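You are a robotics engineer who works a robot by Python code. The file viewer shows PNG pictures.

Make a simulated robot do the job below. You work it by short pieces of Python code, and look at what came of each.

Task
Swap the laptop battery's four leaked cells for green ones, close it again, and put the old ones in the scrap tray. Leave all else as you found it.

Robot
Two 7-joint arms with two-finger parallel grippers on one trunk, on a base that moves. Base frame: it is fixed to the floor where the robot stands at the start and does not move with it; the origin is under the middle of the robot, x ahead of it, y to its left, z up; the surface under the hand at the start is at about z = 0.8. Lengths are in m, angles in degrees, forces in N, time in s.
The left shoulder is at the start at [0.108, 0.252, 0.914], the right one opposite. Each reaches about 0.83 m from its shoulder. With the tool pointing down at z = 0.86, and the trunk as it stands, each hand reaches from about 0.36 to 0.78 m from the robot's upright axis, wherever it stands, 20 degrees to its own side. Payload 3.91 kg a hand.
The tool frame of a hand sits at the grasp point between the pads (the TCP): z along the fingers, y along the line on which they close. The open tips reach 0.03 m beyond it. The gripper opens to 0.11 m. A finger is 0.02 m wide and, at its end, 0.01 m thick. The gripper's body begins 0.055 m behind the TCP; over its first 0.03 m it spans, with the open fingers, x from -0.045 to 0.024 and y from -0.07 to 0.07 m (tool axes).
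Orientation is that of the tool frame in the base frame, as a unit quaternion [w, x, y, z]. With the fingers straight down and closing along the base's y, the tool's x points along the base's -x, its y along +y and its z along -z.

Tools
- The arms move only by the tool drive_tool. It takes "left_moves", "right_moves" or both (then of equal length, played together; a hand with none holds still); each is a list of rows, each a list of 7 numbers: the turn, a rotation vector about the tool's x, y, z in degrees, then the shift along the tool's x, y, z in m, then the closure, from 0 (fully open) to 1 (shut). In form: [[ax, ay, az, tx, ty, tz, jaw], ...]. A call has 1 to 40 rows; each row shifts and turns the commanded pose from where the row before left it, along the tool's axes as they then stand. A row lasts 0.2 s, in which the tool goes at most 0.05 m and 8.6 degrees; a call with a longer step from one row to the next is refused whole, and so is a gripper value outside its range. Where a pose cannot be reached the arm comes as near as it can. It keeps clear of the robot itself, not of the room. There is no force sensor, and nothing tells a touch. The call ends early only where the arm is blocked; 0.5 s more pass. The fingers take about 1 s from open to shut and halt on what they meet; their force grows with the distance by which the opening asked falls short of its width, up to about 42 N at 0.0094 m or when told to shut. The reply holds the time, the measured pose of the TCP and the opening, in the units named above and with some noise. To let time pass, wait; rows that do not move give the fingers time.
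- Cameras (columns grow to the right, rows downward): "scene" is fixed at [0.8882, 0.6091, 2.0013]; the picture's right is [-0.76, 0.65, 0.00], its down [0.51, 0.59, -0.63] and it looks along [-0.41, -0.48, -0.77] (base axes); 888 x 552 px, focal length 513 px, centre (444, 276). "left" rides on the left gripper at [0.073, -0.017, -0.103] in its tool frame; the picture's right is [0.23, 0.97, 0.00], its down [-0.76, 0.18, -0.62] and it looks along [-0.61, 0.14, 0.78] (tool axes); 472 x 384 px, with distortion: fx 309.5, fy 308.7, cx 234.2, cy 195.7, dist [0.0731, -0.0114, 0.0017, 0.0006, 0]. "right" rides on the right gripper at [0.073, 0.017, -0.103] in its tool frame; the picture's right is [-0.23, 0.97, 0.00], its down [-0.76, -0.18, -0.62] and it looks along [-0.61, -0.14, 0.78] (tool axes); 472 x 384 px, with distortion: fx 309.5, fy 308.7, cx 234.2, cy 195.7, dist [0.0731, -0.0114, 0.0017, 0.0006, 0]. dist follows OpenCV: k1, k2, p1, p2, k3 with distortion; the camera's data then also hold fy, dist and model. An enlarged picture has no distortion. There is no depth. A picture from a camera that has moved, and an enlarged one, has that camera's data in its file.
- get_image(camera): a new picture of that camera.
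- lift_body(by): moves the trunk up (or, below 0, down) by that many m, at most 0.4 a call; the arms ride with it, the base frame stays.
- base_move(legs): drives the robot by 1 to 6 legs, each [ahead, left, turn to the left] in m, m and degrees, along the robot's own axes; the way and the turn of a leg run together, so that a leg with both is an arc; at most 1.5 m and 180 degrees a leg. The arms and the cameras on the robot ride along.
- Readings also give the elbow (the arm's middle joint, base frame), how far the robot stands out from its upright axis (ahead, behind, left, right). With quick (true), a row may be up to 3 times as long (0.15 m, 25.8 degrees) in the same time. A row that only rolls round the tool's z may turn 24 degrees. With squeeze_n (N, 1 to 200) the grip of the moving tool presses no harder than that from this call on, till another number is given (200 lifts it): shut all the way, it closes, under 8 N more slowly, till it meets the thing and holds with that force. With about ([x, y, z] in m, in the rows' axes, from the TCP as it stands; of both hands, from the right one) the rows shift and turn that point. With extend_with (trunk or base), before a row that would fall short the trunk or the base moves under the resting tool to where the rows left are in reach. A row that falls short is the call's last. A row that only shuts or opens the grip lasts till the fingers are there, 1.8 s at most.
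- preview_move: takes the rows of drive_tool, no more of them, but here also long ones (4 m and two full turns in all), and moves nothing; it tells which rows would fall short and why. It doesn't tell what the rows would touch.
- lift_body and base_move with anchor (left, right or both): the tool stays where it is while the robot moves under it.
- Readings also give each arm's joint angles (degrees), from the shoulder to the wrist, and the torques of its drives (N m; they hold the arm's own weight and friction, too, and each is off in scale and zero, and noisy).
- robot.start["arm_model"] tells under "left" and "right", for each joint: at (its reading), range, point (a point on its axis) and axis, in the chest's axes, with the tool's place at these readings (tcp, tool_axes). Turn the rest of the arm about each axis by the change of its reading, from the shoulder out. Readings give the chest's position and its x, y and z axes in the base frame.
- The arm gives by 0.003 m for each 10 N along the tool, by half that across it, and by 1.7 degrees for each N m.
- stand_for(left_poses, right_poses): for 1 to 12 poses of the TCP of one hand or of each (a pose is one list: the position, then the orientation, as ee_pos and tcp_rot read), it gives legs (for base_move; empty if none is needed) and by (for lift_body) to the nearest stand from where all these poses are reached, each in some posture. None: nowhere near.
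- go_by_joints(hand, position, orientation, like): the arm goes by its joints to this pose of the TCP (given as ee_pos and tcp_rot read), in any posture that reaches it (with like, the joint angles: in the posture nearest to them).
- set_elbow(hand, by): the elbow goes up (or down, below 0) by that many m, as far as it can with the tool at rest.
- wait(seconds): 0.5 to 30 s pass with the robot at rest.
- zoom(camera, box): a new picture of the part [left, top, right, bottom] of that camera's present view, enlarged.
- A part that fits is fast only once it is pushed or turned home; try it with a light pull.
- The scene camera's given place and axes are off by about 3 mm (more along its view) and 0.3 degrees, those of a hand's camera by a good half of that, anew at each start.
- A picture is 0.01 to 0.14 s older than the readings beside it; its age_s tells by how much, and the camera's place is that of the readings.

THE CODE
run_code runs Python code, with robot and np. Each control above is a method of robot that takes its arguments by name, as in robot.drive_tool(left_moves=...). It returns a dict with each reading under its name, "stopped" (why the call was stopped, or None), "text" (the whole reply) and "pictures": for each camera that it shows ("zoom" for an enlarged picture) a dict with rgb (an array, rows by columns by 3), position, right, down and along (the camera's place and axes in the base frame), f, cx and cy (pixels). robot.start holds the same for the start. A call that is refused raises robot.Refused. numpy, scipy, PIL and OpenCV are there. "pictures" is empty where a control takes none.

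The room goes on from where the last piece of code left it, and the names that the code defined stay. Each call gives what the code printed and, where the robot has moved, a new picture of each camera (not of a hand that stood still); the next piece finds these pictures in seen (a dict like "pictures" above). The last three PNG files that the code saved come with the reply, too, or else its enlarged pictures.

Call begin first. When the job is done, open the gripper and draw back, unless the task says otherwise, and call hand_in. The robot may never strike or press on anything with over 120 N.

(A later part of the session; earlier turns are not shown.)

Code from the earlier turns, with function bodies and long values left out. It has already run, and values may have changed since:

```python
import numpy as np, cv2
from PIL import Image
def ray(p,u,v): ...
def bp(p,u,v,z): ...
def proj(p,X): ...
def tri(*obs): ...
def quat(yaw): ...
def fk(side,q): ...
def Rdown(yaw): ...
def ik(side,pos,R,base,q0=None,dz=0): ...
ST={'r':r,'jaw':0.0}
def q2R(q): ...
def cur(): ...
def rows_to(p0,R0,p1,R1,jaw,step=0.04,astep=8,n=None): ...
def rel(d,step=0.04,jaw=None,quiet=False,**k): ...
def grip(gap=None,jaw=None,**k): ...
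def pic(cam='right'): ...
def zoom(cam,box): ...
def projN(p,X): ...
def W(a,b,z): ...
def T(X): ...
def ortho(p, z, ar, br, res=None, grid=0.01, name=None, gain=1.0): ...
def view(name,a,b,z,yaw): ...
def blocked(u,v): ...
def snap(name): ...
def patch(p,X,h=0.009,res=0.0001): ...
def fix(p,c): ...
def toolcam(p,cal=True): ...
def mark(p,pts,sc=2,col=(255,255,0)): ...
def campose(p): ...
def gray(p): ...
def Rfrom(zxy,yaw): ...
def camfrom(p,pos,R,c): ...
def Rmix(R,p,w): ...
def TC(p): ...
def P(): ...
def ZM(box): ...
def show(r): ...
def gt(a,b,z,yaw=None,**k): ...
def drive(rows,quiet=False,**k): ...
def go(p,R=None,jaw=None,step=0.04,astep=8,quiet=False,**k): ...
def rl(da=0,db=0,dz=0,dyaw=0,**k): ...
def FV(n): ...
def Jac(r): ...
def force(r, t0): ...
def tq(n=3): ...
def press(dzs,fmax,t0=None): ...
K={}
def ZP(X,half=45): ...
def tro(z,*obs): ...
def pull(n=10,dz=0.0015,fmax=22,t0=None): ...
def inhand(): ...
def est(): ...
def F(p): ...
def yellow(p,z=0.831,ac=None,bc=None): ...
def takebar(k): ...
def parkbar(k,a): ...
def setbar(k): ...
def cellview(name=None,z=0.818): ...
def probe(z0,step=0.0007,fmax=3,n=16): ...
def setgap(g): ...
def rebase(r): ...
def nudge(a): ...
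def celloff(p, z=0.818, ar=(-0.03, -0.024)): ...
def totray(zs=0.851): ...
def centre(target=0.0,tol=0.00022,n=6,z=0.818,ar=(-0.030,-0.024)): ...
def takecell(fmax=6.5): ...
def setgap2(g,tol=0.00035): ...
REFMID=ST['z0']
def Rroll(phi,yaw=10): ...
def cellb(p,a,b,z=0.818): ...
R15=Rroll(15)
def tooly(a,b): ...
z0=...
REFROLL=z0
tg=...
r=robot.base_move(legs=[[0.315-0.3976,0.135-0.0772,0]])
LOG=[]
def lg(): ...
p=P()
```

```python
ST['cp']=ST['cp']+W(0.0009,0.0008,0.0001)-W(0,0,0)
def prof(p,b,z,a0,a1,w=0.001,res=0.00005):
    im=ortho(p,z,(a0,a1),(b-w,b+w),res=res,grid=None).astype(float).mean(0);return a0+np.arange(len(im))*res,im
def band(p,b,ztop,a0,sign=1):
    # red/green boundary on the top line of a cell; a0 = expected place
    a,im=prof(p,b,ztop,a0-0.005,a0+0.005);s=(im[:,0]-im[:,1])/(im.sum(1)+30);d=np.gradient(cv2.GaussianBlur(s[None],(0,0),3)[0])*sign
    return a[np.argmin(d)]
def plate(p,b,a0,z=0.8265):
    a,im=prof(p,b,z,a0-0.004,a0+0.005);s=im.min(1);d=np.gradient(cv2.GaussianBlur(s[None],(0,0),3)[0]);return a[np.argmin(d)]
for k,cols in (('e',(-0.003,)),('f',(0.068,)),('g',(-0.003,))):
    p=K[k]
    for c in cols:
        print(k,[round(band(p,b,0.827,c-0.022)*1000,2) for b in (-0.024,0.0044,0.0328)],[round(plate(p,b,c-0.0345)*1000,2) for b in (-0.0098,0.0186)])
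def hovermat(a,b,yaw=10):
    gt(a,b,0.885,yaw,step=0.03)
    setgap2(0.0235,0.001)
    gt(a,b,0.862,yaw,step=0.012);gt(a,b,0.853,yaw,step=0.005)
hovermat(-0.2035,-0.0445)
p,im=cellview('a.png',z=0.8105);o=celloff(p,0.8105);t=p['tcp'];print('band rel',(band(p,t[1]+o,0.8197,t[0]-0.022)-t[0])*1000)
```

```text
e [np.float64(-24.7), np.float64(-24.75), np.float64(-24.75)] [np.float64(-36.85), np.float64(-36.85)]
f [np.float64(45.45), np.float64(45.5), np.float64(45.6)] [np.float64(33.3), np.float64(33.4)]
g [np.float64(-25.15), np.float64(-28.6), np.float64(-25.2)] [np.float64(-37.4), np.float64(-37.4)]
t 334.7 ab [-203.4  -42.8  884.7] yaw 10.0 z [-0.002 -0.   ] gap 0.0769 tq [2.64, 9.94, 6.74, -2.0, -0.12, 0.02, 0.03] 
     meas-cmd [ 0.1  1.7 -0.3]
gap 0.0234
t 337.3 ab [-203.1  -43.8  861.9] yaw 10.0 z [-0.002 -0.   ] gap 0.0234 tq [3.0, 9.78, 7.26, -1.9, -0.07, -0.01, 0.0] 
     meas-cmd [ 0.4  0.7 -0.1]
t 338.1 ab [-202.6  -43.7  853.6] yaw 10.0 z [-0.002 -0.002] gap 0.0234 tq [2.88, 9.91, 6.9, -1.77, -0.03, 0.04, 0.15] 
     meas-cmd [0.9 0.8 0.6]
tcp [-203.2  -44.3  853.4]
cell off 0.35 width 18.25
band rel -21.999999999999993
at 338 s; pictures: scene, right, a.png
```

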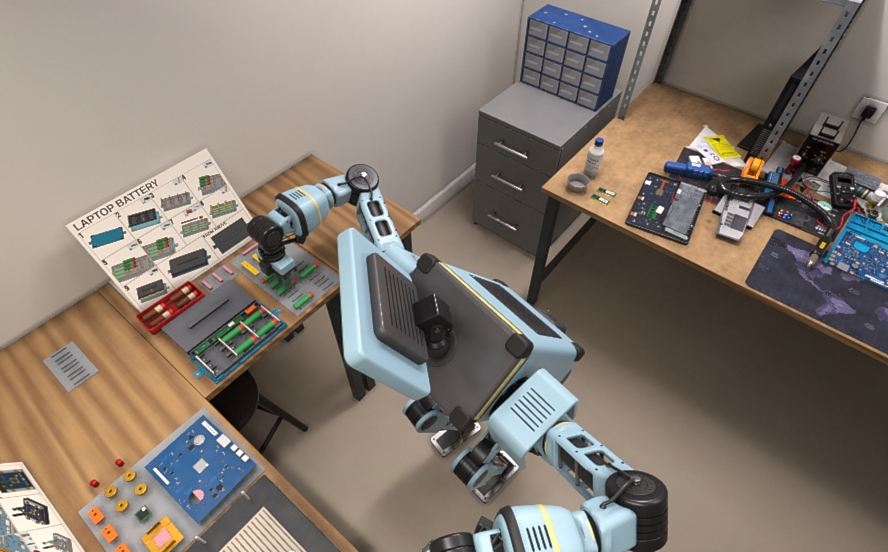

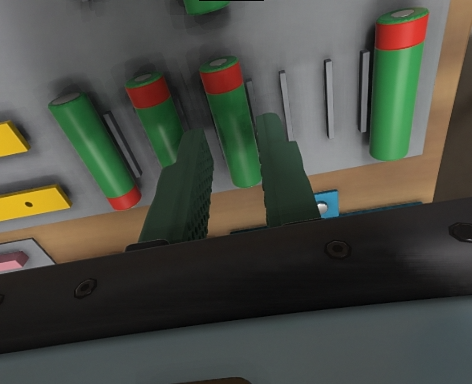

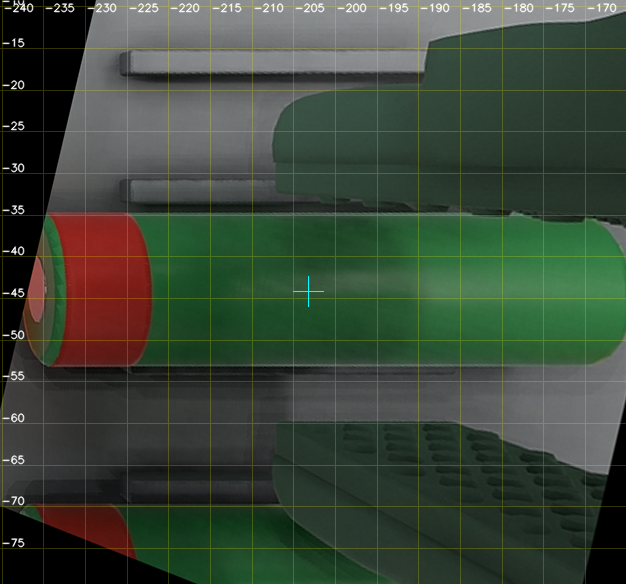

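```python
D0=0.01215
def pickmat(z=0.8408,da=0,db=0):
    rl(da=da,db=db,dz=0.847-ST['cp'][2],step=0.004,quiet=True)
    t0=press([-0.003,z-0.844],3)
    grip(jaw=1.0,squeeze_n=25);print(np.round(force(ST['r'],t0),1))
    rl(dz=0.006,step=0.003,quiet=True);rl(dz=0.04,step=0.015)
    assert ST['r']['right_finger_gap']>0.016
def held():
    # held cell in the tool frame: depth from its width, place of the band's edge, skew
    p=TC(zoom('right',[160,60,320,190]));out=[]
    def sample(xs,ys,z):
        X,Y=np.meshgrid(xs,ys,indexing='ij');u,v=projN(p,np.stack([X,Y,np.full_like(X,z)],-1));return cv2.remap(p['rgb'],u.astype('f4'),v.astype('f4'),cv2.INTER_LINEAR).astype(float)
    ys=np.arange(-0.014,0.014,0.00005);im=sample(np.arange(0.025,0.029,0.0002),ys,0.031).mean(0)
    s=(im[:,0]-im[:,1])/(im.sum(1)+30);m=s>0.5*np.median(s[200:360]);i=j=280
    while i>0 and m[i-1]: i-=1
    while j<len(m)-1 and m[j+1]: j+=1
    w=(j-i+1)*0.00005;yc=ys[(i+j)//2]
    xs=np.arange(0.016,0.028,0.00005);im=sample(xs,np.arange(yc-0.001,yc+0.001,0.0001),0.031-0.0092).mean(1);s=(im[:,0]-im[:,1])/(im.sum(1)+30)
    xb=xs[np.argmax(np.gradient(cv2.GaussianBlur(s[None],(0,0),3)[0]))]
    print('held: width %.2f y %.2f band x %.2f'%(w*1000,yc*1000,xb*1000));return xb,yc,w
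for nm,q in (('REFMID',REFMID),('REFROLL',REFROLL)):
    _z=zoom;zoom=lambda *a:q;held();zoom=_z
pickmat(db=0.0003)
xb,yc,w=held()
Cf=W(0.0455+xb,0.0327,0.818)
go(Cf-R15[:,2]*0.031+np.array([0,0,0.04]),R15,step=0.025)
go(Cf-R15[:,2]*0.031+np.array([0,0,0.021]),R15,step=0.007)
def seatcheck(col,bs,show=None):
    # where the held cell's band lies relative to its place in the seat (a), and the seat's middle (b)
    p=F(zoom('right',[130,20,350,199]));pos,R=est();c=T(pos+R@np.array([0,0,0.031]));t=p['tcp']
    ab=band(p,c[1],c[2]+0.0092,c[0]-0.022);pl=[plate(p,b,col-0.0345) for b in bs]
    print('cell centre',np.round(c*1000,1),'band %.2f'%(ab*1000),'plate',np.round(np.array(pl)*1000,2),'a error %.2f'%((ab-np.mean(pl)-D0)*1000))
    if show:
        im=ortho(p,0.818,(col-0.045,col+0.04),(c[1]-0.035,c[1]+0.035),res=0.00012,grid=0.005);cv2.drawMarker(im,(int((c[0]-col+0.045)/0.00012),int(0.035/0.00012)),(0,255,255),0,30,1)
        Image.fromarray(im).save(show)
    return ab-np.mean(pl)-D0,p
e,p=seatcheck(0.068,(0.0186,-0.0098),'a.png');Image.fromarray(p['rgb']).save('b.png')
```

```text
held: width 18.35 y -0.20 band x 22.10
held: width 18.65 y -0.25 band x 21.45
cmd z 844.0 meas [-204.4  -44.6  843.8] F [-0.  -0.3 -1. ] gap 0.0234
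cmd z 840.8 meas [-203.1  -44.3  841.2] F [ 0.3 -0.6  0.1] gap 0.0234
t 341.2 ab [-203.1  -44.   841.3] yaw 10.0 z [-0.002 -0.   ] gap 0.0166 tq [2.57, 9.69, 6.79, -2.01, -0.06, -0.09, 0.08] 
     meas-cmd [0.4 0.2 0.5]
[-0.2 -0.2 -0.4]
t 343.2 ab [-202.7  -42.9  887.1] yaw 10.0 z [-0.004  0.002] gap 0.0166 tq [3.12, 10.43, 6.79, -2.34, 0.01, -0.14, -0.01] 
     meas-cmd [0.8 1.3 0.3]
held: width 18.20 y -0.40 band x 21.80
t 346.1 ab [ 68.5  25.1 887.8] yaw 9.6 z [-0.043  0.255] gap 0.0166 tq [16.19, 8.88, 6.76, -3.16, 0.19, 0.0, 0.09] 
     meas-cmd [ 1.2  0.4 -0.1]
t 347.0 ab [ 67.8  24.9 870. ] yaw 9.6 z [-0.043  0.255] gap 0.0166 tq [15.78, 9.13, 6.83, -3.27, 0.24, -0.03, 0.05] 
     meas-cmd [0.5 0.2 1.1]
cell centre [ 67.5  32.8 839.5] band 45.54 plate [33.1 29.5] a error 2.09
at 347 s; pictures: scene, right, a.png, b.png
```

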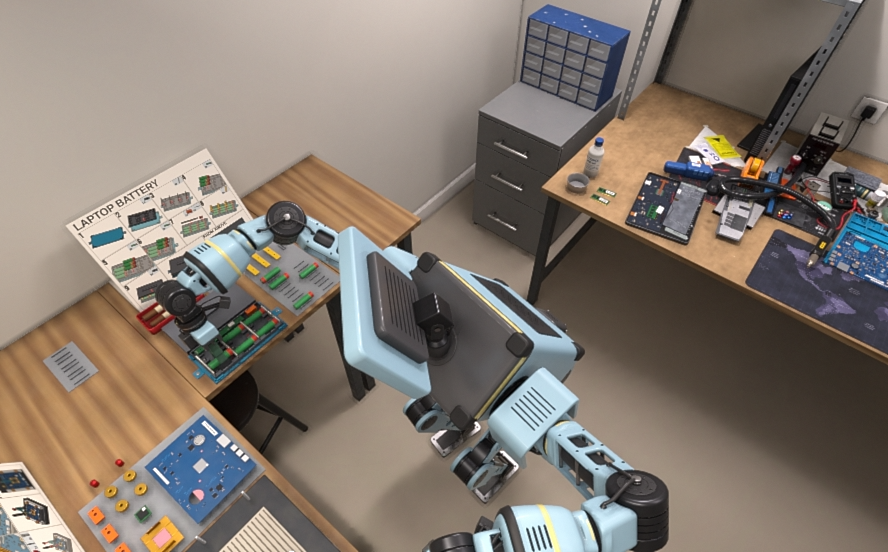

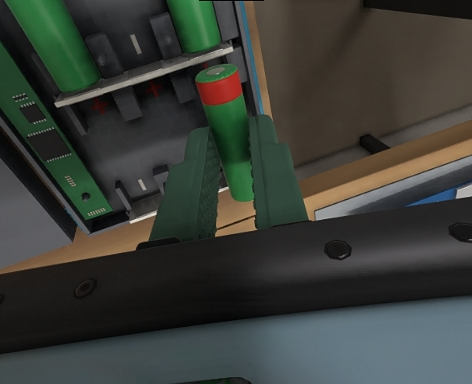

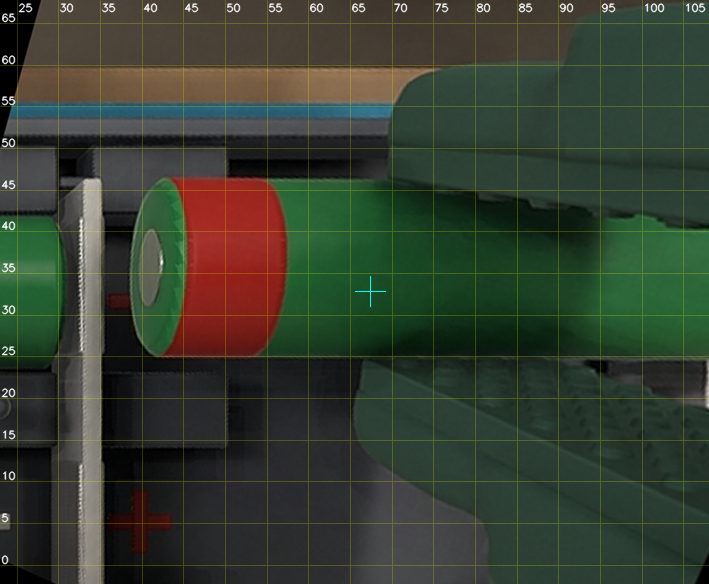

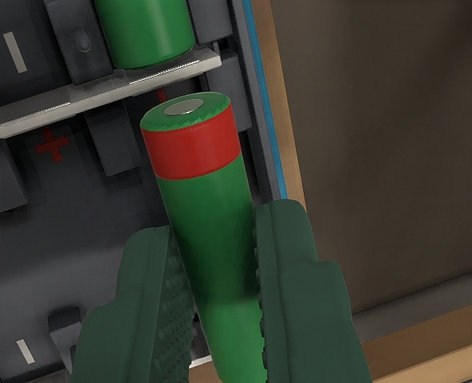

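```python
rl(da=-0.0003,db=0.0,dz=-0.002,quiet=True)
t0=press([-0.002,-0.002,-0.002,-0.002,-0.002],3)
e,p=seatcheck(0.068,(0.0186,),'a.png')
if ST['cp'][2]<0.857:
    press([-0.002,-0.002,-0.0015,-0.001,-0.001,-0.001,-0.001,-0.001,-0.001],4,t0=t0)
z=zoom('right',[160,60,320,190])
Image.fromarray(np.hstack([REFROLL['rgb'],z['rgb']])).save('b.png')
```

```text
cmd z 864.9 meas [ 68.5  25.1 866.5] F [ 0.2 -0.3  0.3] gap 0.0166
cmd z 862.9 meas [ 67.7  24.9 862.8] F [ 0.2  0.4 -0.5] gap 0.0166
cmd z 860.9 meas [ 67.6  25.2 862.5] F [ 0.2  0.4 -0.7] gap 0.0166
cmd z 858.9 meas [ 66.8  24.  859.3] F [-0.   0.4 -1.4] gap 0.0166
cmd z 856.9 meas [ 66.7  23.3 857.3] F [0.2 0.2 0.1] gap 0.0166
cell centre [ 66.9  32.3 827.3] band 45.00 plate [32.7] a error 0.15
cmd z 854.9 meas [ 66.9  25.3 855.9] F [ 0.3  0.1 -0.7] gap 0.0166
cmd z 852.9 meas [ 65.9  23.8 854.9] F [ 0.1  0.  -0.3] gap 0.0166
cmd z 851.4 meas [ 66.6  25.1 853.4] F [ 0.5  0.4 -0.5] gap 0.0166
cmd z 850.4 meas [ 67.6  24.8 851.3] F [ 0.1 -0.  -0.3] gap 0.0166
cmd z 849.4 meas [ 67.2  24.6 850.4] F [ 0.2  0.4 -0.8] gap 0.0166
cmd z 848.4 meas [ 67.5  25.1 849. ] F [ 1.1 -2.   0.7] gap 0.0166
cmd z 847.4 meas [ 67.4  25.2 848.7] F [ 1.9 -2.3  0.2] gap 0.0166
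cmd z 846.4 meas [ 67.4  25.2 848.7] F [ 2.7 -2.1 -2.3] gap 0.0166
cmd z 845.4 meas [ 67.4  25.2 848.7] F [ 3.1 -1.7 -4.2] gap 0.0166
at 355 s; pictures: scene, right, a.png, b.png
```

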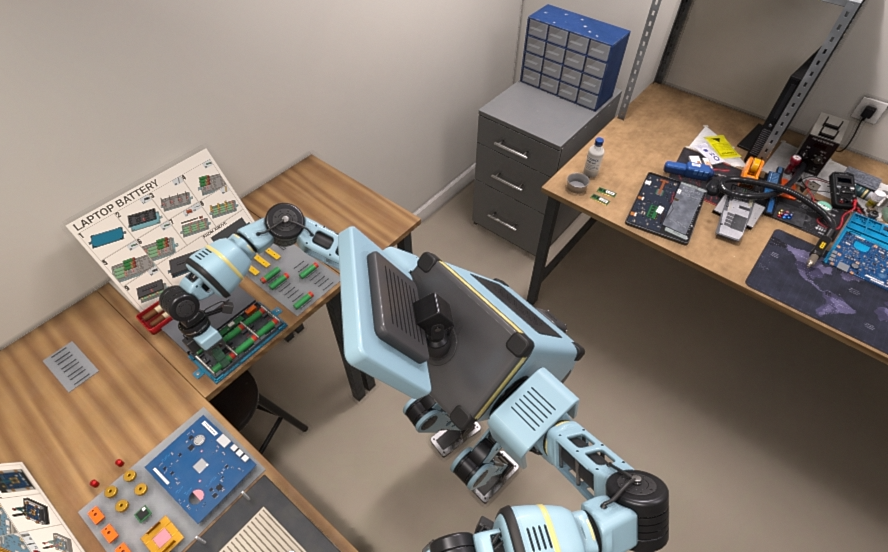

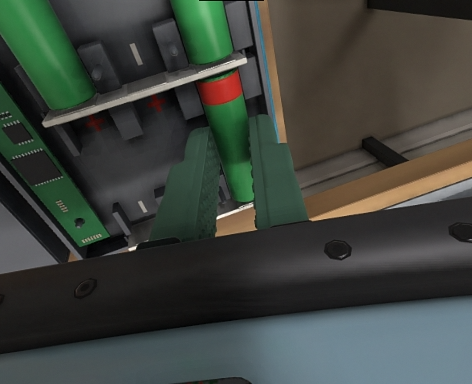

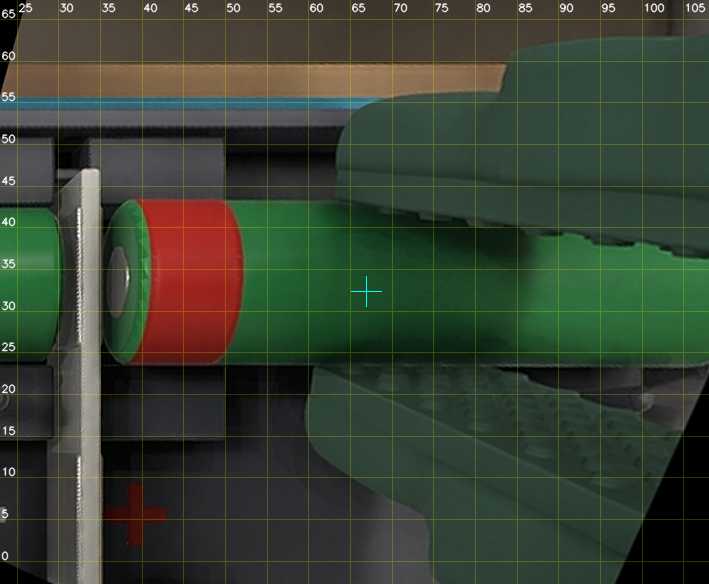

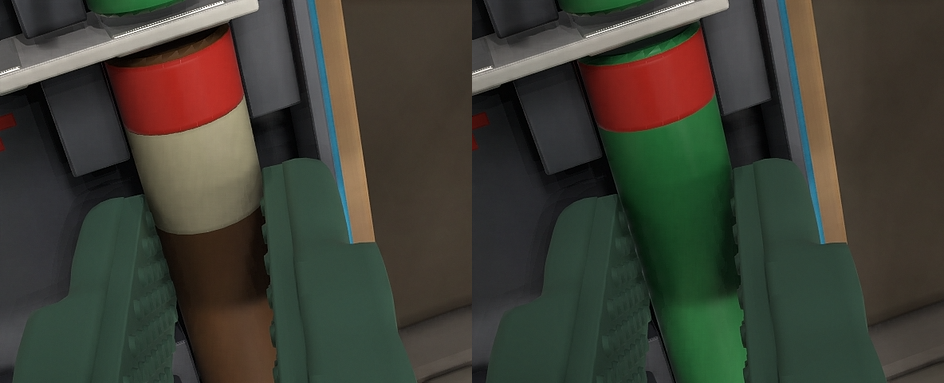

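```python
press([-0.0008,-0.0008,-0.0008],9,t0=t0)
zA=zoom('right',[160,60,320,190])
go(np.r_[ST['cp'][:2],0.8470],step=0.002,quiet=True)
for i in range(4):
    r=rl(dz=0.0006,quiet=True);f=force(r,t0);print(round(ST['cp'][2]*1000,1),np.round(T(cur()[0])*1000,1),np.round(f,1))
    if f[2]>2.3: break
zB=zoom('right',[160,60,320,190])
Image.fromarray(np.hstack([zA['rgb'],zB['rgb']])).save('b.png')
```

```text
cmd z 844.6 meas [ 67.4  25.2 848.7] F [ 3.8 -1.7 -6.5] gap 0.0166
cmd z 843.8 meas [ 67.4  25.2 848.7] F [ 4.1 -1.7 -8.3] gap 0.0166
cmd z 843.0 meas [ 67.4  25.2 848.6] F [  4.2  -1.4 -10. ] gap 0.0166
847.6 [ 67.4  25.2 848.7] [ 2.4 -2.4 -1.9]
848.2 [ 67.4  25.2 848.7] [ 1.8 -3.   0.9]
848.8 [ 67.4  25.2 848.7] [ 1.3 -3.1  3.3]
at 358 s; pictures: scene, b.png
```

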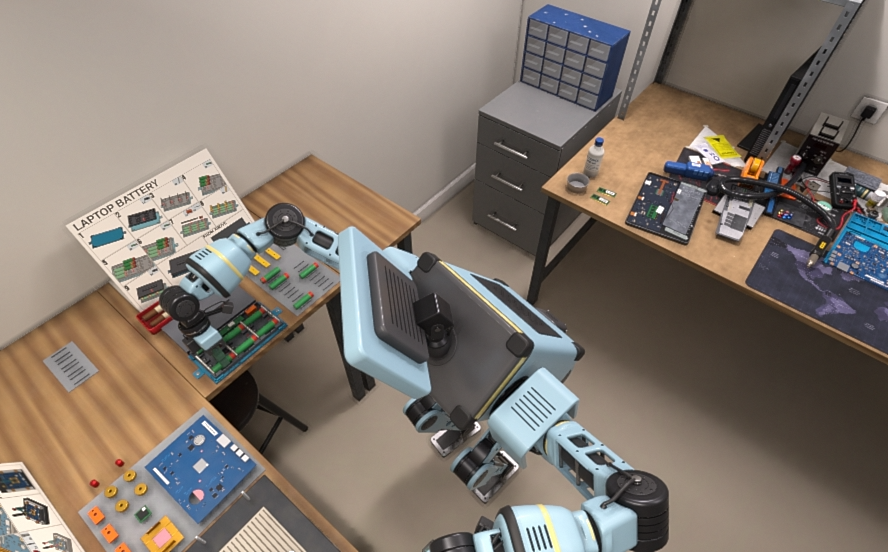

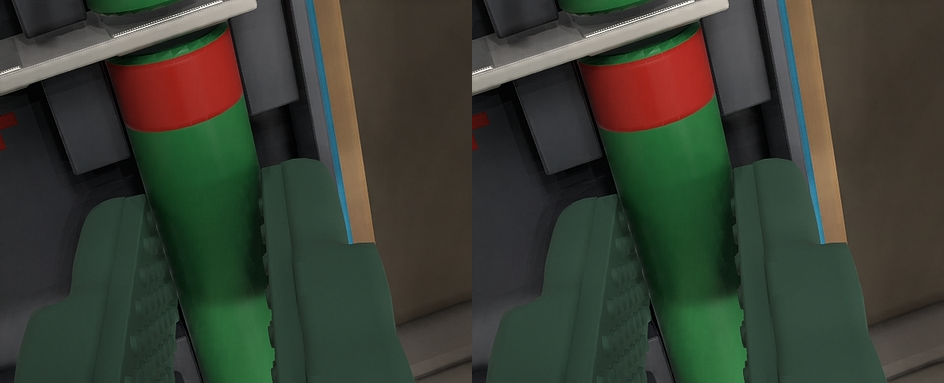

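```python
rl(dz=-0.0015,quiet=True)
grip(gap=0.0205)
go(ST['cp']-R15[:,2]*0.014,step=0.005)
rl(dz=0.025,step=0.015)
Image.fromarray(pic()['rgb']).save('c.png')
gt(0.03,0.03,0.89,10,astep=5)
hovermat(-0.2035,0.031)
p,im=cellview('a.png',z=0.8105);o=celloff(p,0.8105);t=p['tcp'];ba=band(p,t[1]+o,0.8197,t[0]-0.022)-t[0];print('band rel',ba*1000,ST['r']['right_joint angles'])
```

```text
t 359.2 ab [ 66.6  24.4 848.4] yaw 9.6 z [-0.041  0.257] gap 0.0199 tq [15.16, 9.5, 6.78, -3.22, 0.34, -0.18, -0.01] 
     meas-cmd [-0.4 -0.3  1.1]
t 360.0 ab [ 67.7  19.8 861.4] yaw 9.6 z [-0.041  0.257] gap 0.0199 tq [15.62, 9.99, 6.75, -2.91, 0.24, -0.16, 0.03] 
     meas-cmd [ 0.7 -1.2  0.6]
t 361.0 ab [ 68.1  20.4 886.9] yaw 9.6 z [-0.041  0.257] gap 0.0199 tq [15.18, 9.48, 6.38, -2.94, 0.26, -0.08, 0.04] 
     meas-cmd [ 1.1 -0.7  1.1]
t 362.0 ab [ 29.6  30.8 891.4] yaw 9.8 z [0.004 0.   ] gap 0.0199 tq [13.09, 9.83, 6.64, -3.4, 0.02, -0.13, -0.01] 
     meas-cmd [-0.4  0.8  1.4]
t 364.1 ab [-203.8   31.7  884.7] yaw 9.8 z [0.004 0.002] gap 0.0199 tq [1.61, 9.22, 6.33, -3.19, 0.01, -0.12, 0.01] 
     meas-cmd [-0.3  0.7 -0.3]
gap 0.0234
t 366.9 ab [-204.    30.8  862.5] yaw 9.8 z [0.004 0.002] gap 0.0234 tq [2.69, 9.31, 5.92, -2.78, -0.05, 0.0, -0.01] 
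     meas-cmd [-0.5 -0.2  0.5]
t 367.6 ab [-203.    30.6  853.3] yaw 9.8 z [0.004 0.   ] gap 0.0234 tq [2.52, 9.7, 6.13, -2.56, -0.06, -0.05, 0.09] 
     meas-cmd [ 0.5 -0.4  0.3]
tcp [-203.3   30.9  853.3]
cell off 1.05 width 18.25
band rel -22.299999999999986 [88.5, 122.4, -35.5, 132.8, 116.9, -87.6, 10.3]
at 368 s; pictures: scene, right, c.png, a.png
```

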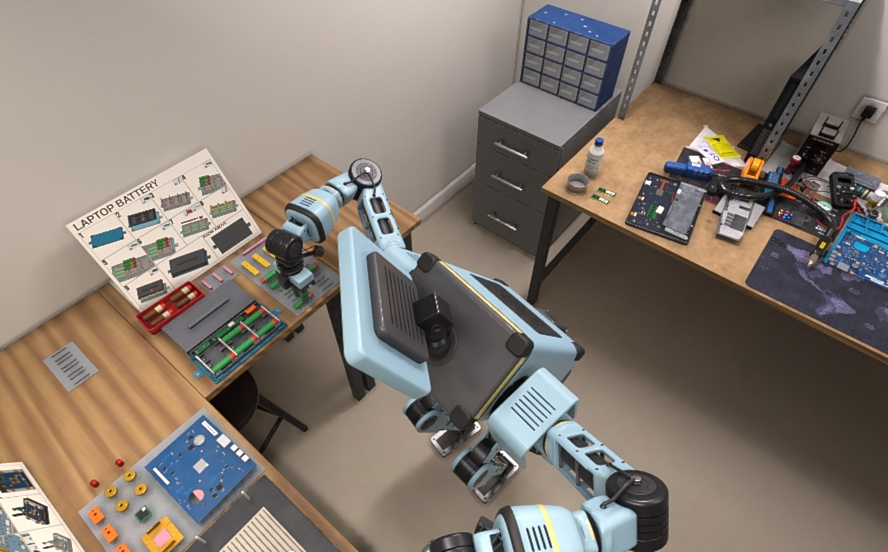

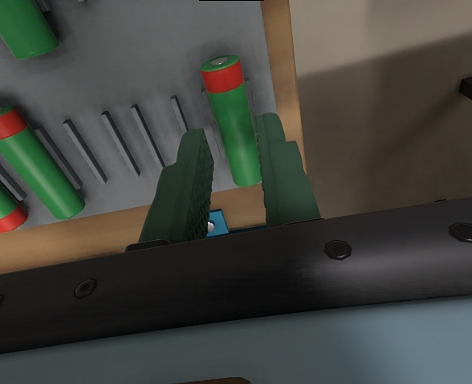

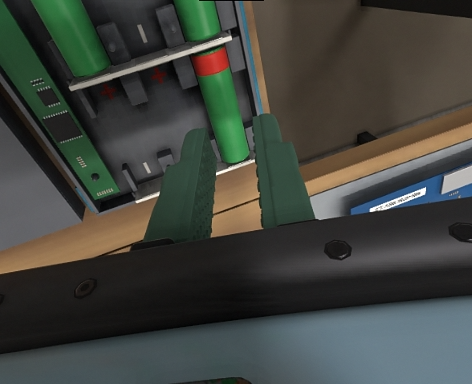

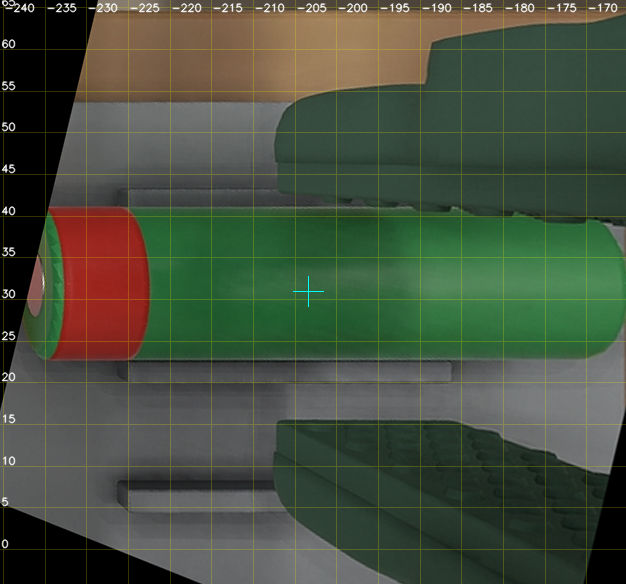

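```python
pickmat(z=0.8403,da=ba+0.022,db=o)
xb,yc,w=held()
Rm=Rroll(-8);Cb=W(0.0452+xb,-0.0238,0.818)
go(Cb-Rm[:,2]*0.0306+np.array([0,0,0.04]),Rm,step=0.025)
go(Cb-Rm[:,2]*0.0306+np.array([0,0,0.021]),Rm,step=0.007)
e,p=seatcheck(0.068,(-0.0098,),'a.png');Image.fromarray(p['rgb']).save('b.png')
```

```text
cmd z 844.0 meas [-202.8   31.8  844.5] F [ 0.1 -0.1 -0.4] gap 0.0234
cmd z 840.3 meas [-203.4   31.2  840.6] F [ 0.   0.  -0.5] gap 0.0234
t 370.9 ab [-203.4   31.2  840.5] yaw 9.8 z [0.004 0.   ] gap 0.0168 tq [1.7, 8.68, 6.2, -2.02, -0.12, -0.07, 0.09] 
     meas-cmd [ 0.4 -0.9  0.2]
[ 0.1 -0.3 -0.6]
t 373.1 ab [-203.9   31.5  886.9] yaw 9.8 z [0.004 0.   ] gap 0.0168 tq [2.36, 8.44, 5.97, -2.93, -0.1, 0.01, 0.05] 
     meas-cmd [-0.1 -0.6  0.6]
held: width 18.35 y -0.40 band x 21.95
t 375.9 ab [ 68.2 -19.9 889.5] yaw 9.9 z [ 0.024 -0.136] gap 0.0168 tq [16.27, 8.93, 5.96, -3.92, -0.33, 0.03, 0.05] 
     meas-cmd [ 1.  -0.4  1.2]
t 377.0 ab [ 67.8 -20.2 870.6] yaw 9.9 z [ 0.024 -0.136] gap 0.0168 tq [15.81, 8.98, 5.96, -3.32, -0.28, 0.0, -0.01] 
     meas-cmd [ 0.7 -0.6  1.3]
cell centre [ 67.3 -24.  839.2] band 45.30 plate [31.95] a error 1.20
at 377 s; pictures: scene, right, a.png, b.png
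```

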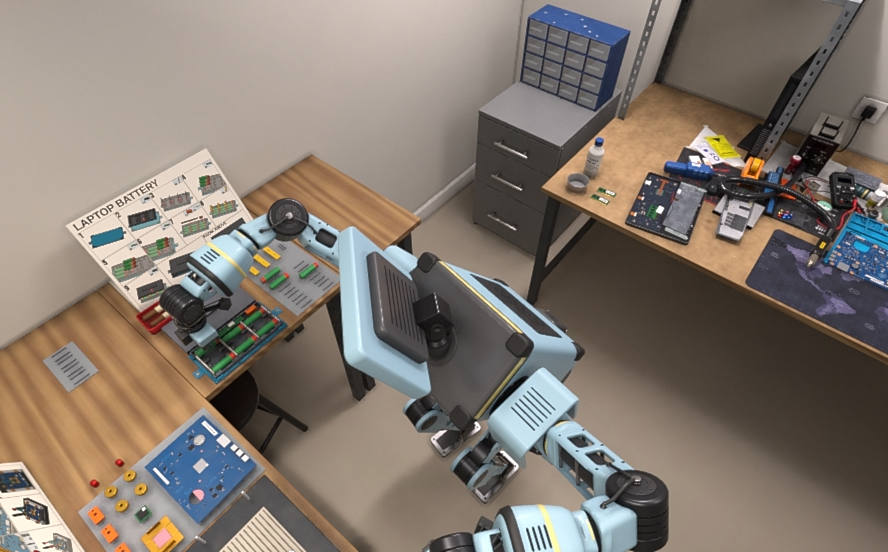

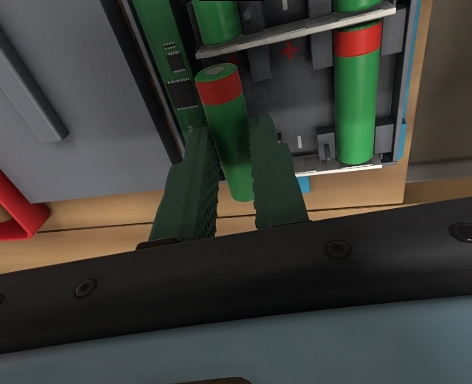

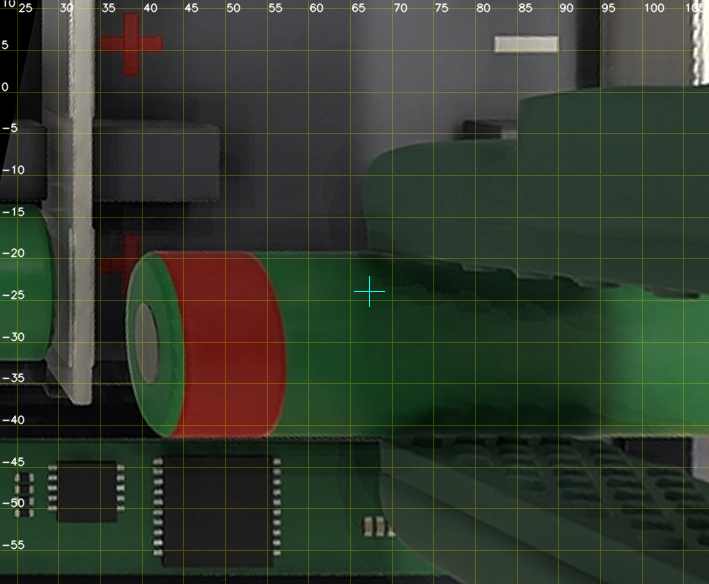

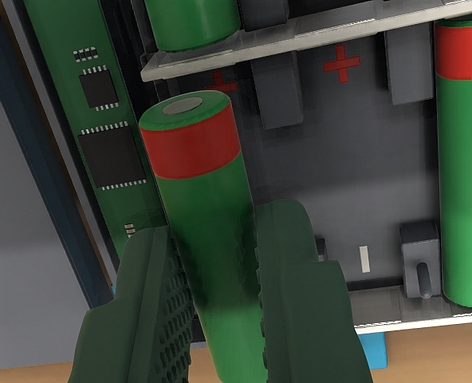

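```python
def saddle(p,col,b0,sgn):
    # edge of a saddle's top (dark chamfer line) near b0
    im=ortho(p,0.818,(col-0.028,col-0.020),(b0-0.002,b0+0.002),res=0.00005,grid=None).astype(float).mean((1,2));return im
rl(da=-0.0011,db=0.0012,dz=-0.001)
e,p=seatcheck(0.068,(-0.0098,),'a.png')
```

```text
t 377.5 ab [ 67.  -19.4 868.7] yaw 9.9 z [ 0.026 -0.136] gap 0.0168 tq [16.12, 9.04, 5.87, -3.83, -0.24, -0.08, 0.06] 
     meas-cmd [ 1.  -1.1  0.4]
cell centre [ 66.4 -23.  837.9] band 44.35 plate [31.9] a error 0.30
at 378 s; pictures: scene, a.png
```

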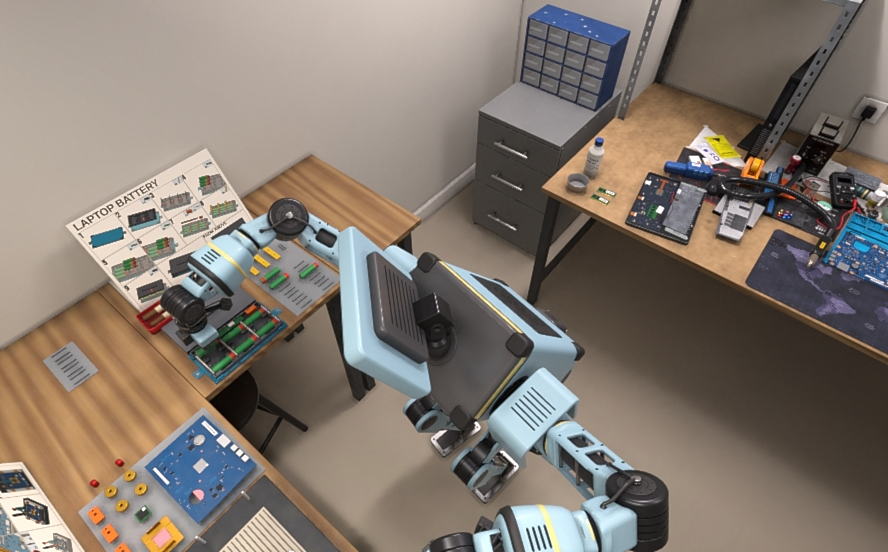

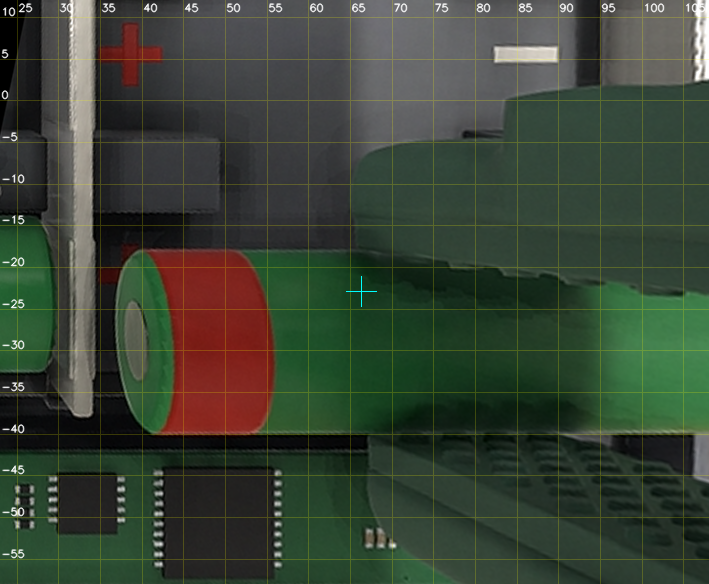

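```python
rl(da=-0.0002,dz=-0.002,quiet=True)
t0=press([-0.002,-0.002,-0.002,-0.002],3)
e,p=seatcheck(0.068,(-0.0098,),'a.png')
assert ST['cp'][2]<0.858 and abs(e)<0.0008
press([-0.002,-0.002,-0.0015,-0.001,-0.001,-0.001,-0.001,-0.001,-0.001,-0.001,-0.001,-0.001],8,t0=t0)
zA=zoom('right',[160,60,320,190])
def lightpull(t0):
    f=force(ST['r'],t0);rl(dz=-f[2]/2.8*0.001-0.0003,step=0.002,quiet=True);z0=cur()[0][2]
    for i in range(6):
        r=rl(dz=0.0005,quiet=True);f=force(r,t0);print('pull',round(ST['cp'][2]*1000,1),np.round(T(cur()[0])*1000,1),np.round(f,1))
        if f[2]>2.0: break
    return f[2]>2.0
print(lightpull(t0))
zB=zoom('right',[160,60,320,190])
Image.fromarray(np.hstack([zA['rgb'],zB['rgb']])).save('b.png')
```

```text
cmd z 864.3 meas [ 67.  -18.5 865.5] F [ 0.3 -0.6 -1. ] gap 0.0168
cmd z 862.3 meas [ 67.  -20.8 863.5] F [ 0.6 -0.4 -0.8] gap 0.0168
cmd z 860.3 meas [ 66.8 -19.6 860.6] F [ 0.1 -0.6 -0.3] gap 0.0168
cmd z 858.3 meas [ 67.6 -18.5 858.7] F [ 0.  -0.4 -0.3] gap 0.0168
cell centre [ 66.4 -22.7 827.9] band 44.37 plate [32.65] a error -0.43
Traceback (most recent call last):
  File "code74", line 5, in <module>
    assert ST['cp'][2]<0.858 and abs(e)<0.0008
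           ^^^^^^^^^^^^^^^^^^^^^^^^^^^^^^^^^^^
AssertionError
at 381 s; pictures: scene, right, a.png
```

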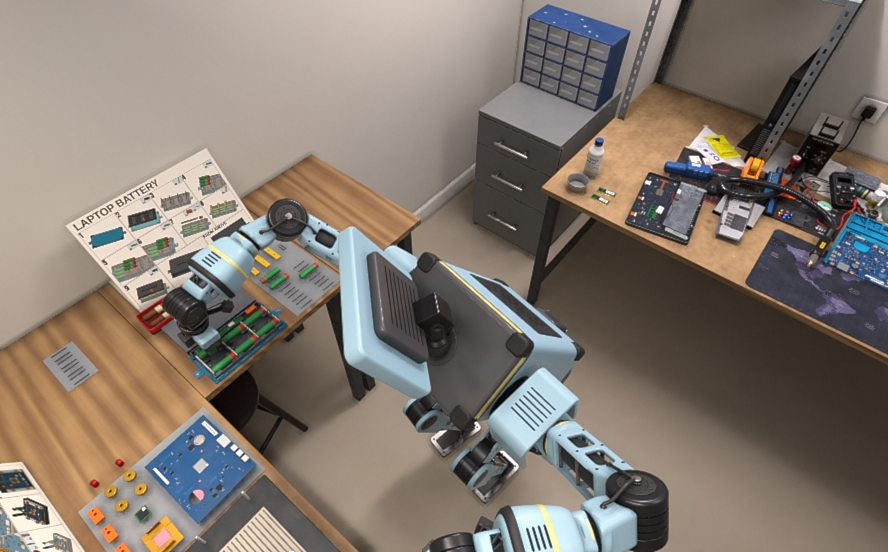

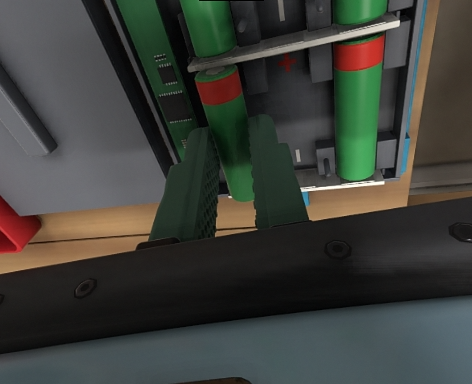

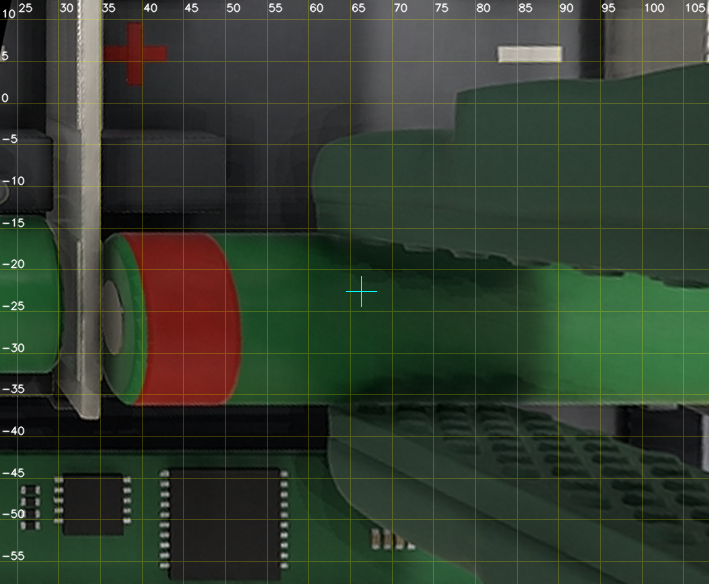

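```python
rl(da=0.0003,dz=-0.001,quiet=True)
press([-0.002,-0.002,-0.0015,-0.001,-0.001,-0.001,-0.001,-0.001,-0.001,-0.001,-0.001,-0.001],8,t0=t0)
zA=zoom('right',[160,60,320,190])
def lightpull(t0):
    f=force(ST['r'],t0);rl(dz=-f[2]/2.8*0.001-0.0003,step=0.002,quiet=True);z0=cur()[0][2]
    for i in range(6):
        r=rl(dz=0.0005,quiet=True);f=force(r,t0);print('pull',round(ST['cp'][2]*1000,1),np.round(T(cur()[0])*1000,1),np.round(f,1))
        if f[2]>2.0: break
    return f[2]>2.0
print(lightpull(t0))
zB=zoom('right',[160,60,320,190])
Image.fromarray(np.hstack([zA['rgb'],zB['rgb']])).save('b.png')
```

```text
cmd z 855.3 meas [ 66.9 -18.7 855.9] F [ 0.4 -0.4  0.2] gap 0.0168
cmd z 853.3 meas [ 66.9 -19.2 853.5] F [ 0.3 -0.4 -0.4] gap 0.0168
cmd z 851.8 meas [ 67.9 -18.8 852.7] F [ 0.4 -0.3 -0.7] gap 0.0168
cmd z 850.8 meas [ 67.7 -20.1 850.4] F [ 0.2 -0.6 -0.7] gap 0.0168
cmd z 849.8 meas [ 67.6 -20.1 850.4] F [-0.2 -0.1  0.4] gap 0.0168
cmd z 848.8 meas [ 66.6 -20.3 848.9] F [ 0.4 -0.5 -0.3] gap 0.0168
cmd z 847.8 meas [ 67.5 -19.7 848.1] F [-1.4 -1.4  0.1] gap 0.0168
cmd z 846.8 meas [ 67.6 -19.6 847.9] F [-0.2 -0.7 -2.9] gap 0.0168
cmd z 845.8 meas [ 67.6 -19.6 847.9] F [-1.6 -1.1 -5. ] gap 0.0168
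cmd z 844.8 meas [ 67.6 -19.6 847.9] F [-1.4 -0.6 -6.6] gap 0.0168
cmd z 843.8 meas [ 67.6 -19.6 847.9] F [-1.4 -0.4 -8.2] gap 0.0168
pull 846.9 [ 67.6 -19.6 847.9] [-2.2 -1.4 -2.5]
pull 847.4 [ 67.6 -19.6 847.9] [-3.3 -1.6  0.4]
pull 847.9 [ 67.6 -19.6 847.9] [-2.9 -1.7 -0.6]
pull 848.4 [ 67.6 -19.6 847.9] [-3.7 -1.5  1.8]
pull 848.9 [ 67.6 -19.6 847.9] [-3.9 -2.2  4.3]
True
at 389 s; pictures: scene, right, b.png
```

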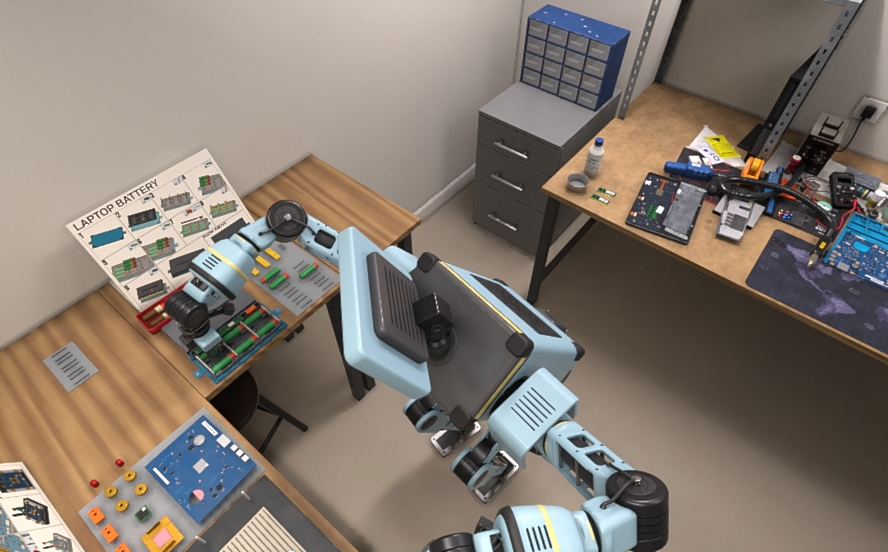

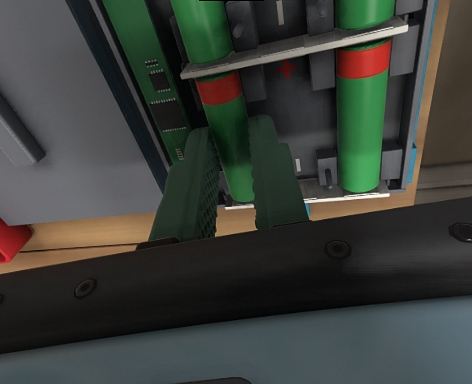

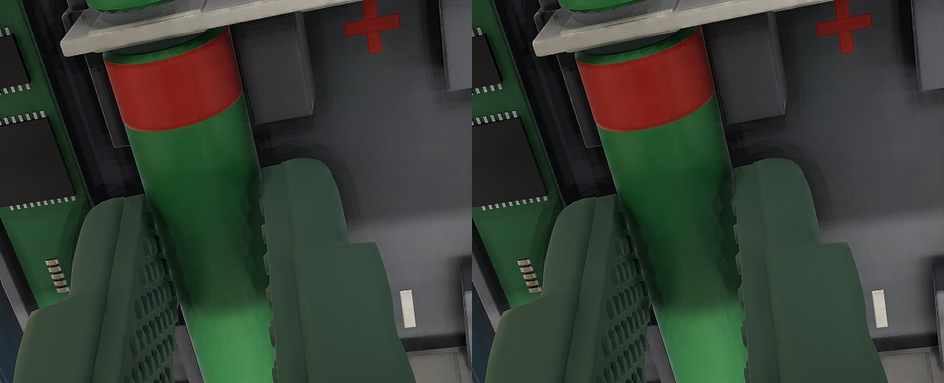

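```python
rl(dz=-0.0017,quiet=True)
grip(gap=0.0205)
go(ST['cp']-Rm[:,2]*0.014,step=0.005)
rl(dz=0.025,step=0.015)
Image.fromarray(pic()['rgb']).save('c.png')
gt(0.03,-0.03,0.89,10,astep=5)
hovermat(-0.2043,-0.0803)
p,im=cellview('a.png',z=0.8105);o=celloff(p,0.8105);t=p['tcp'];ba=band(p,t[1]+o,0.8197,t[0]-0.022)-t[0];print('band rel',ba*1000,ST['r']['right_joint angles'])
assert abs(o)<0.002 and abs(ba+0.022)<0.003
pickmat(z=0.8412,da=ba+0.022,db=o)
xb,yc,w=held()
gt(0.0448+xb,0.0048,0.888,10,step=0.025)
gt(0.0448+xb,0.0048,0.870,10,step=0.007)
e,p=seatcheck(0.068,(-0.0098,0.0186),'a.png');Image.fromarray(p['rgb']).save('b.png')
```

```text
t 389.8 ab [ 66.7 -19.8 848.4] yaw 9.9 z [ 0.026 -0.136] gap 0.0211 tq [15.79, 9.4, 6.1, -3.5, -0.19, -0.03, 0.01] 
     meas-cmd [ 0.5 -1.4  1.2]
t 390.9 ab [ 66.3 -17.4 861.4] yaw 9.9 z [ 0.026 -0.134] gap 0.0211 tq [14.95, 9.27, 5.89, -3.87, -0.24, -0.1, 0.03] 
     meas-cmd [ 0.1 -1.   0.3]
t 391.7 ab [ 66.8 -17.1 886.2] yaw 9.9 z [ 0.026 -0.136] gap 0.0211 tq [15.85, 9.76, 5.94, -4.39, -0.12, -0.12, 0.01] 
     meas-cmd [ 0.6 -0.7  0.1]
t 392.6 ab [ 31.4 -30.1 891. ] yaw 10.0 z [ 0.006 -0.003] gap 0.0211 tq [13.59, 11.68, 6.58, -3.57, -0.05, -0.15, 0.06] 
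     meas-cmd [ 1.4 -0.1  1. ]
t 394.6 ab [-203.1  -81.7  886.3] yaw 10.0 z [0.004 0.   ] gap 0.0211 tq [2.59, 10.93, 7.21, -2.15, -0.06, -0.17, 0.08] 
     meas-cmd [ 1.2 -1.4  1.3]
gap 0.0239
t 397.1 ab [-204.9  -80.2  861.8] yaw 10.0 z [0.004 0.   ] gap 0.0239 tq [3.15, 11.21, 6.69, -2.45, -0.12, 0.0, -0.02] 
     meas-cmd [-0.6  0.1 -0.2]
t 397.8 ab [-203.5  -80.6  854.3] yaw 10.0 z [0.004 0.   ] gap 0.0239 tq [3.21, 10.74, 7.01, -2.11, -0.1, -0.01, 0.06] 
     meas-cmd [ 0.8 -0.3  1.3]
tcp [-204.1  -80.4  853.6]
cell off 1.92 width 18.10
band rel -22.10000000000001 [86.4, 121.5, -42.2, 112.9, 112.8, -88.8, -9.7]
cmd z 844.0 meas [-203.6  -79.1  845.5] F [ 0.2 -0.3 -0. ] gap 0.0239
cmd z 841.2 meas [-203.5  -79.4  841.7] F [ 0.4 -0.4  0.3] gap 0.0239
t 401.1 ab [-203.5  -79.4  841.6] yaw 10.0 z [0.004 0.   ] gap 0.0169 tq [2.56, 11.21, 7.07, -1.89, -0.06, 0.0, 0.05] 
     meas-cmd [ 0.9 -1.   0.4]
[ 0.1 -0.1  0.2]
t 403.1 ab [-202.9  -80.3  888. ] yaw 10.0 z [0.004 0.   ] gap 0.0169 tq [2.75, 11.33, 7.31, -2.54, 0.02, -0.08, 0.0] 
     meas-cmd [ 1.5 -1.9  0.8]
held: width 18.00 y -0.15 band x 22.60
t 406.0 ab [ 69.5   3.3 889.4] yaw 10.0 z [0.004 0.   ] gap 0.0169 tq [15.89, 8.93, 6.37, -3.81, -0.19, -0.01, 0.04] 
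     meas-cmd [ 2.1 -1.5  1.4]
t 406.9 ab [ 69.    3.2 871.4] yaw 10.0 z [0.004 0.   ] gap 0.0169 tq [16.55, 8.42, 6.1, -3.66, -0.02, -0.1, 0.0] 
     meas-cmd [ 1.6 -1.6  1.4]
cell centre [ 68.    4.3 839.6] band 45.20 plate [31.6  31.55] a error 1.48
at 407 s; pictures: scene, right, c.png, a.png, b.png
```

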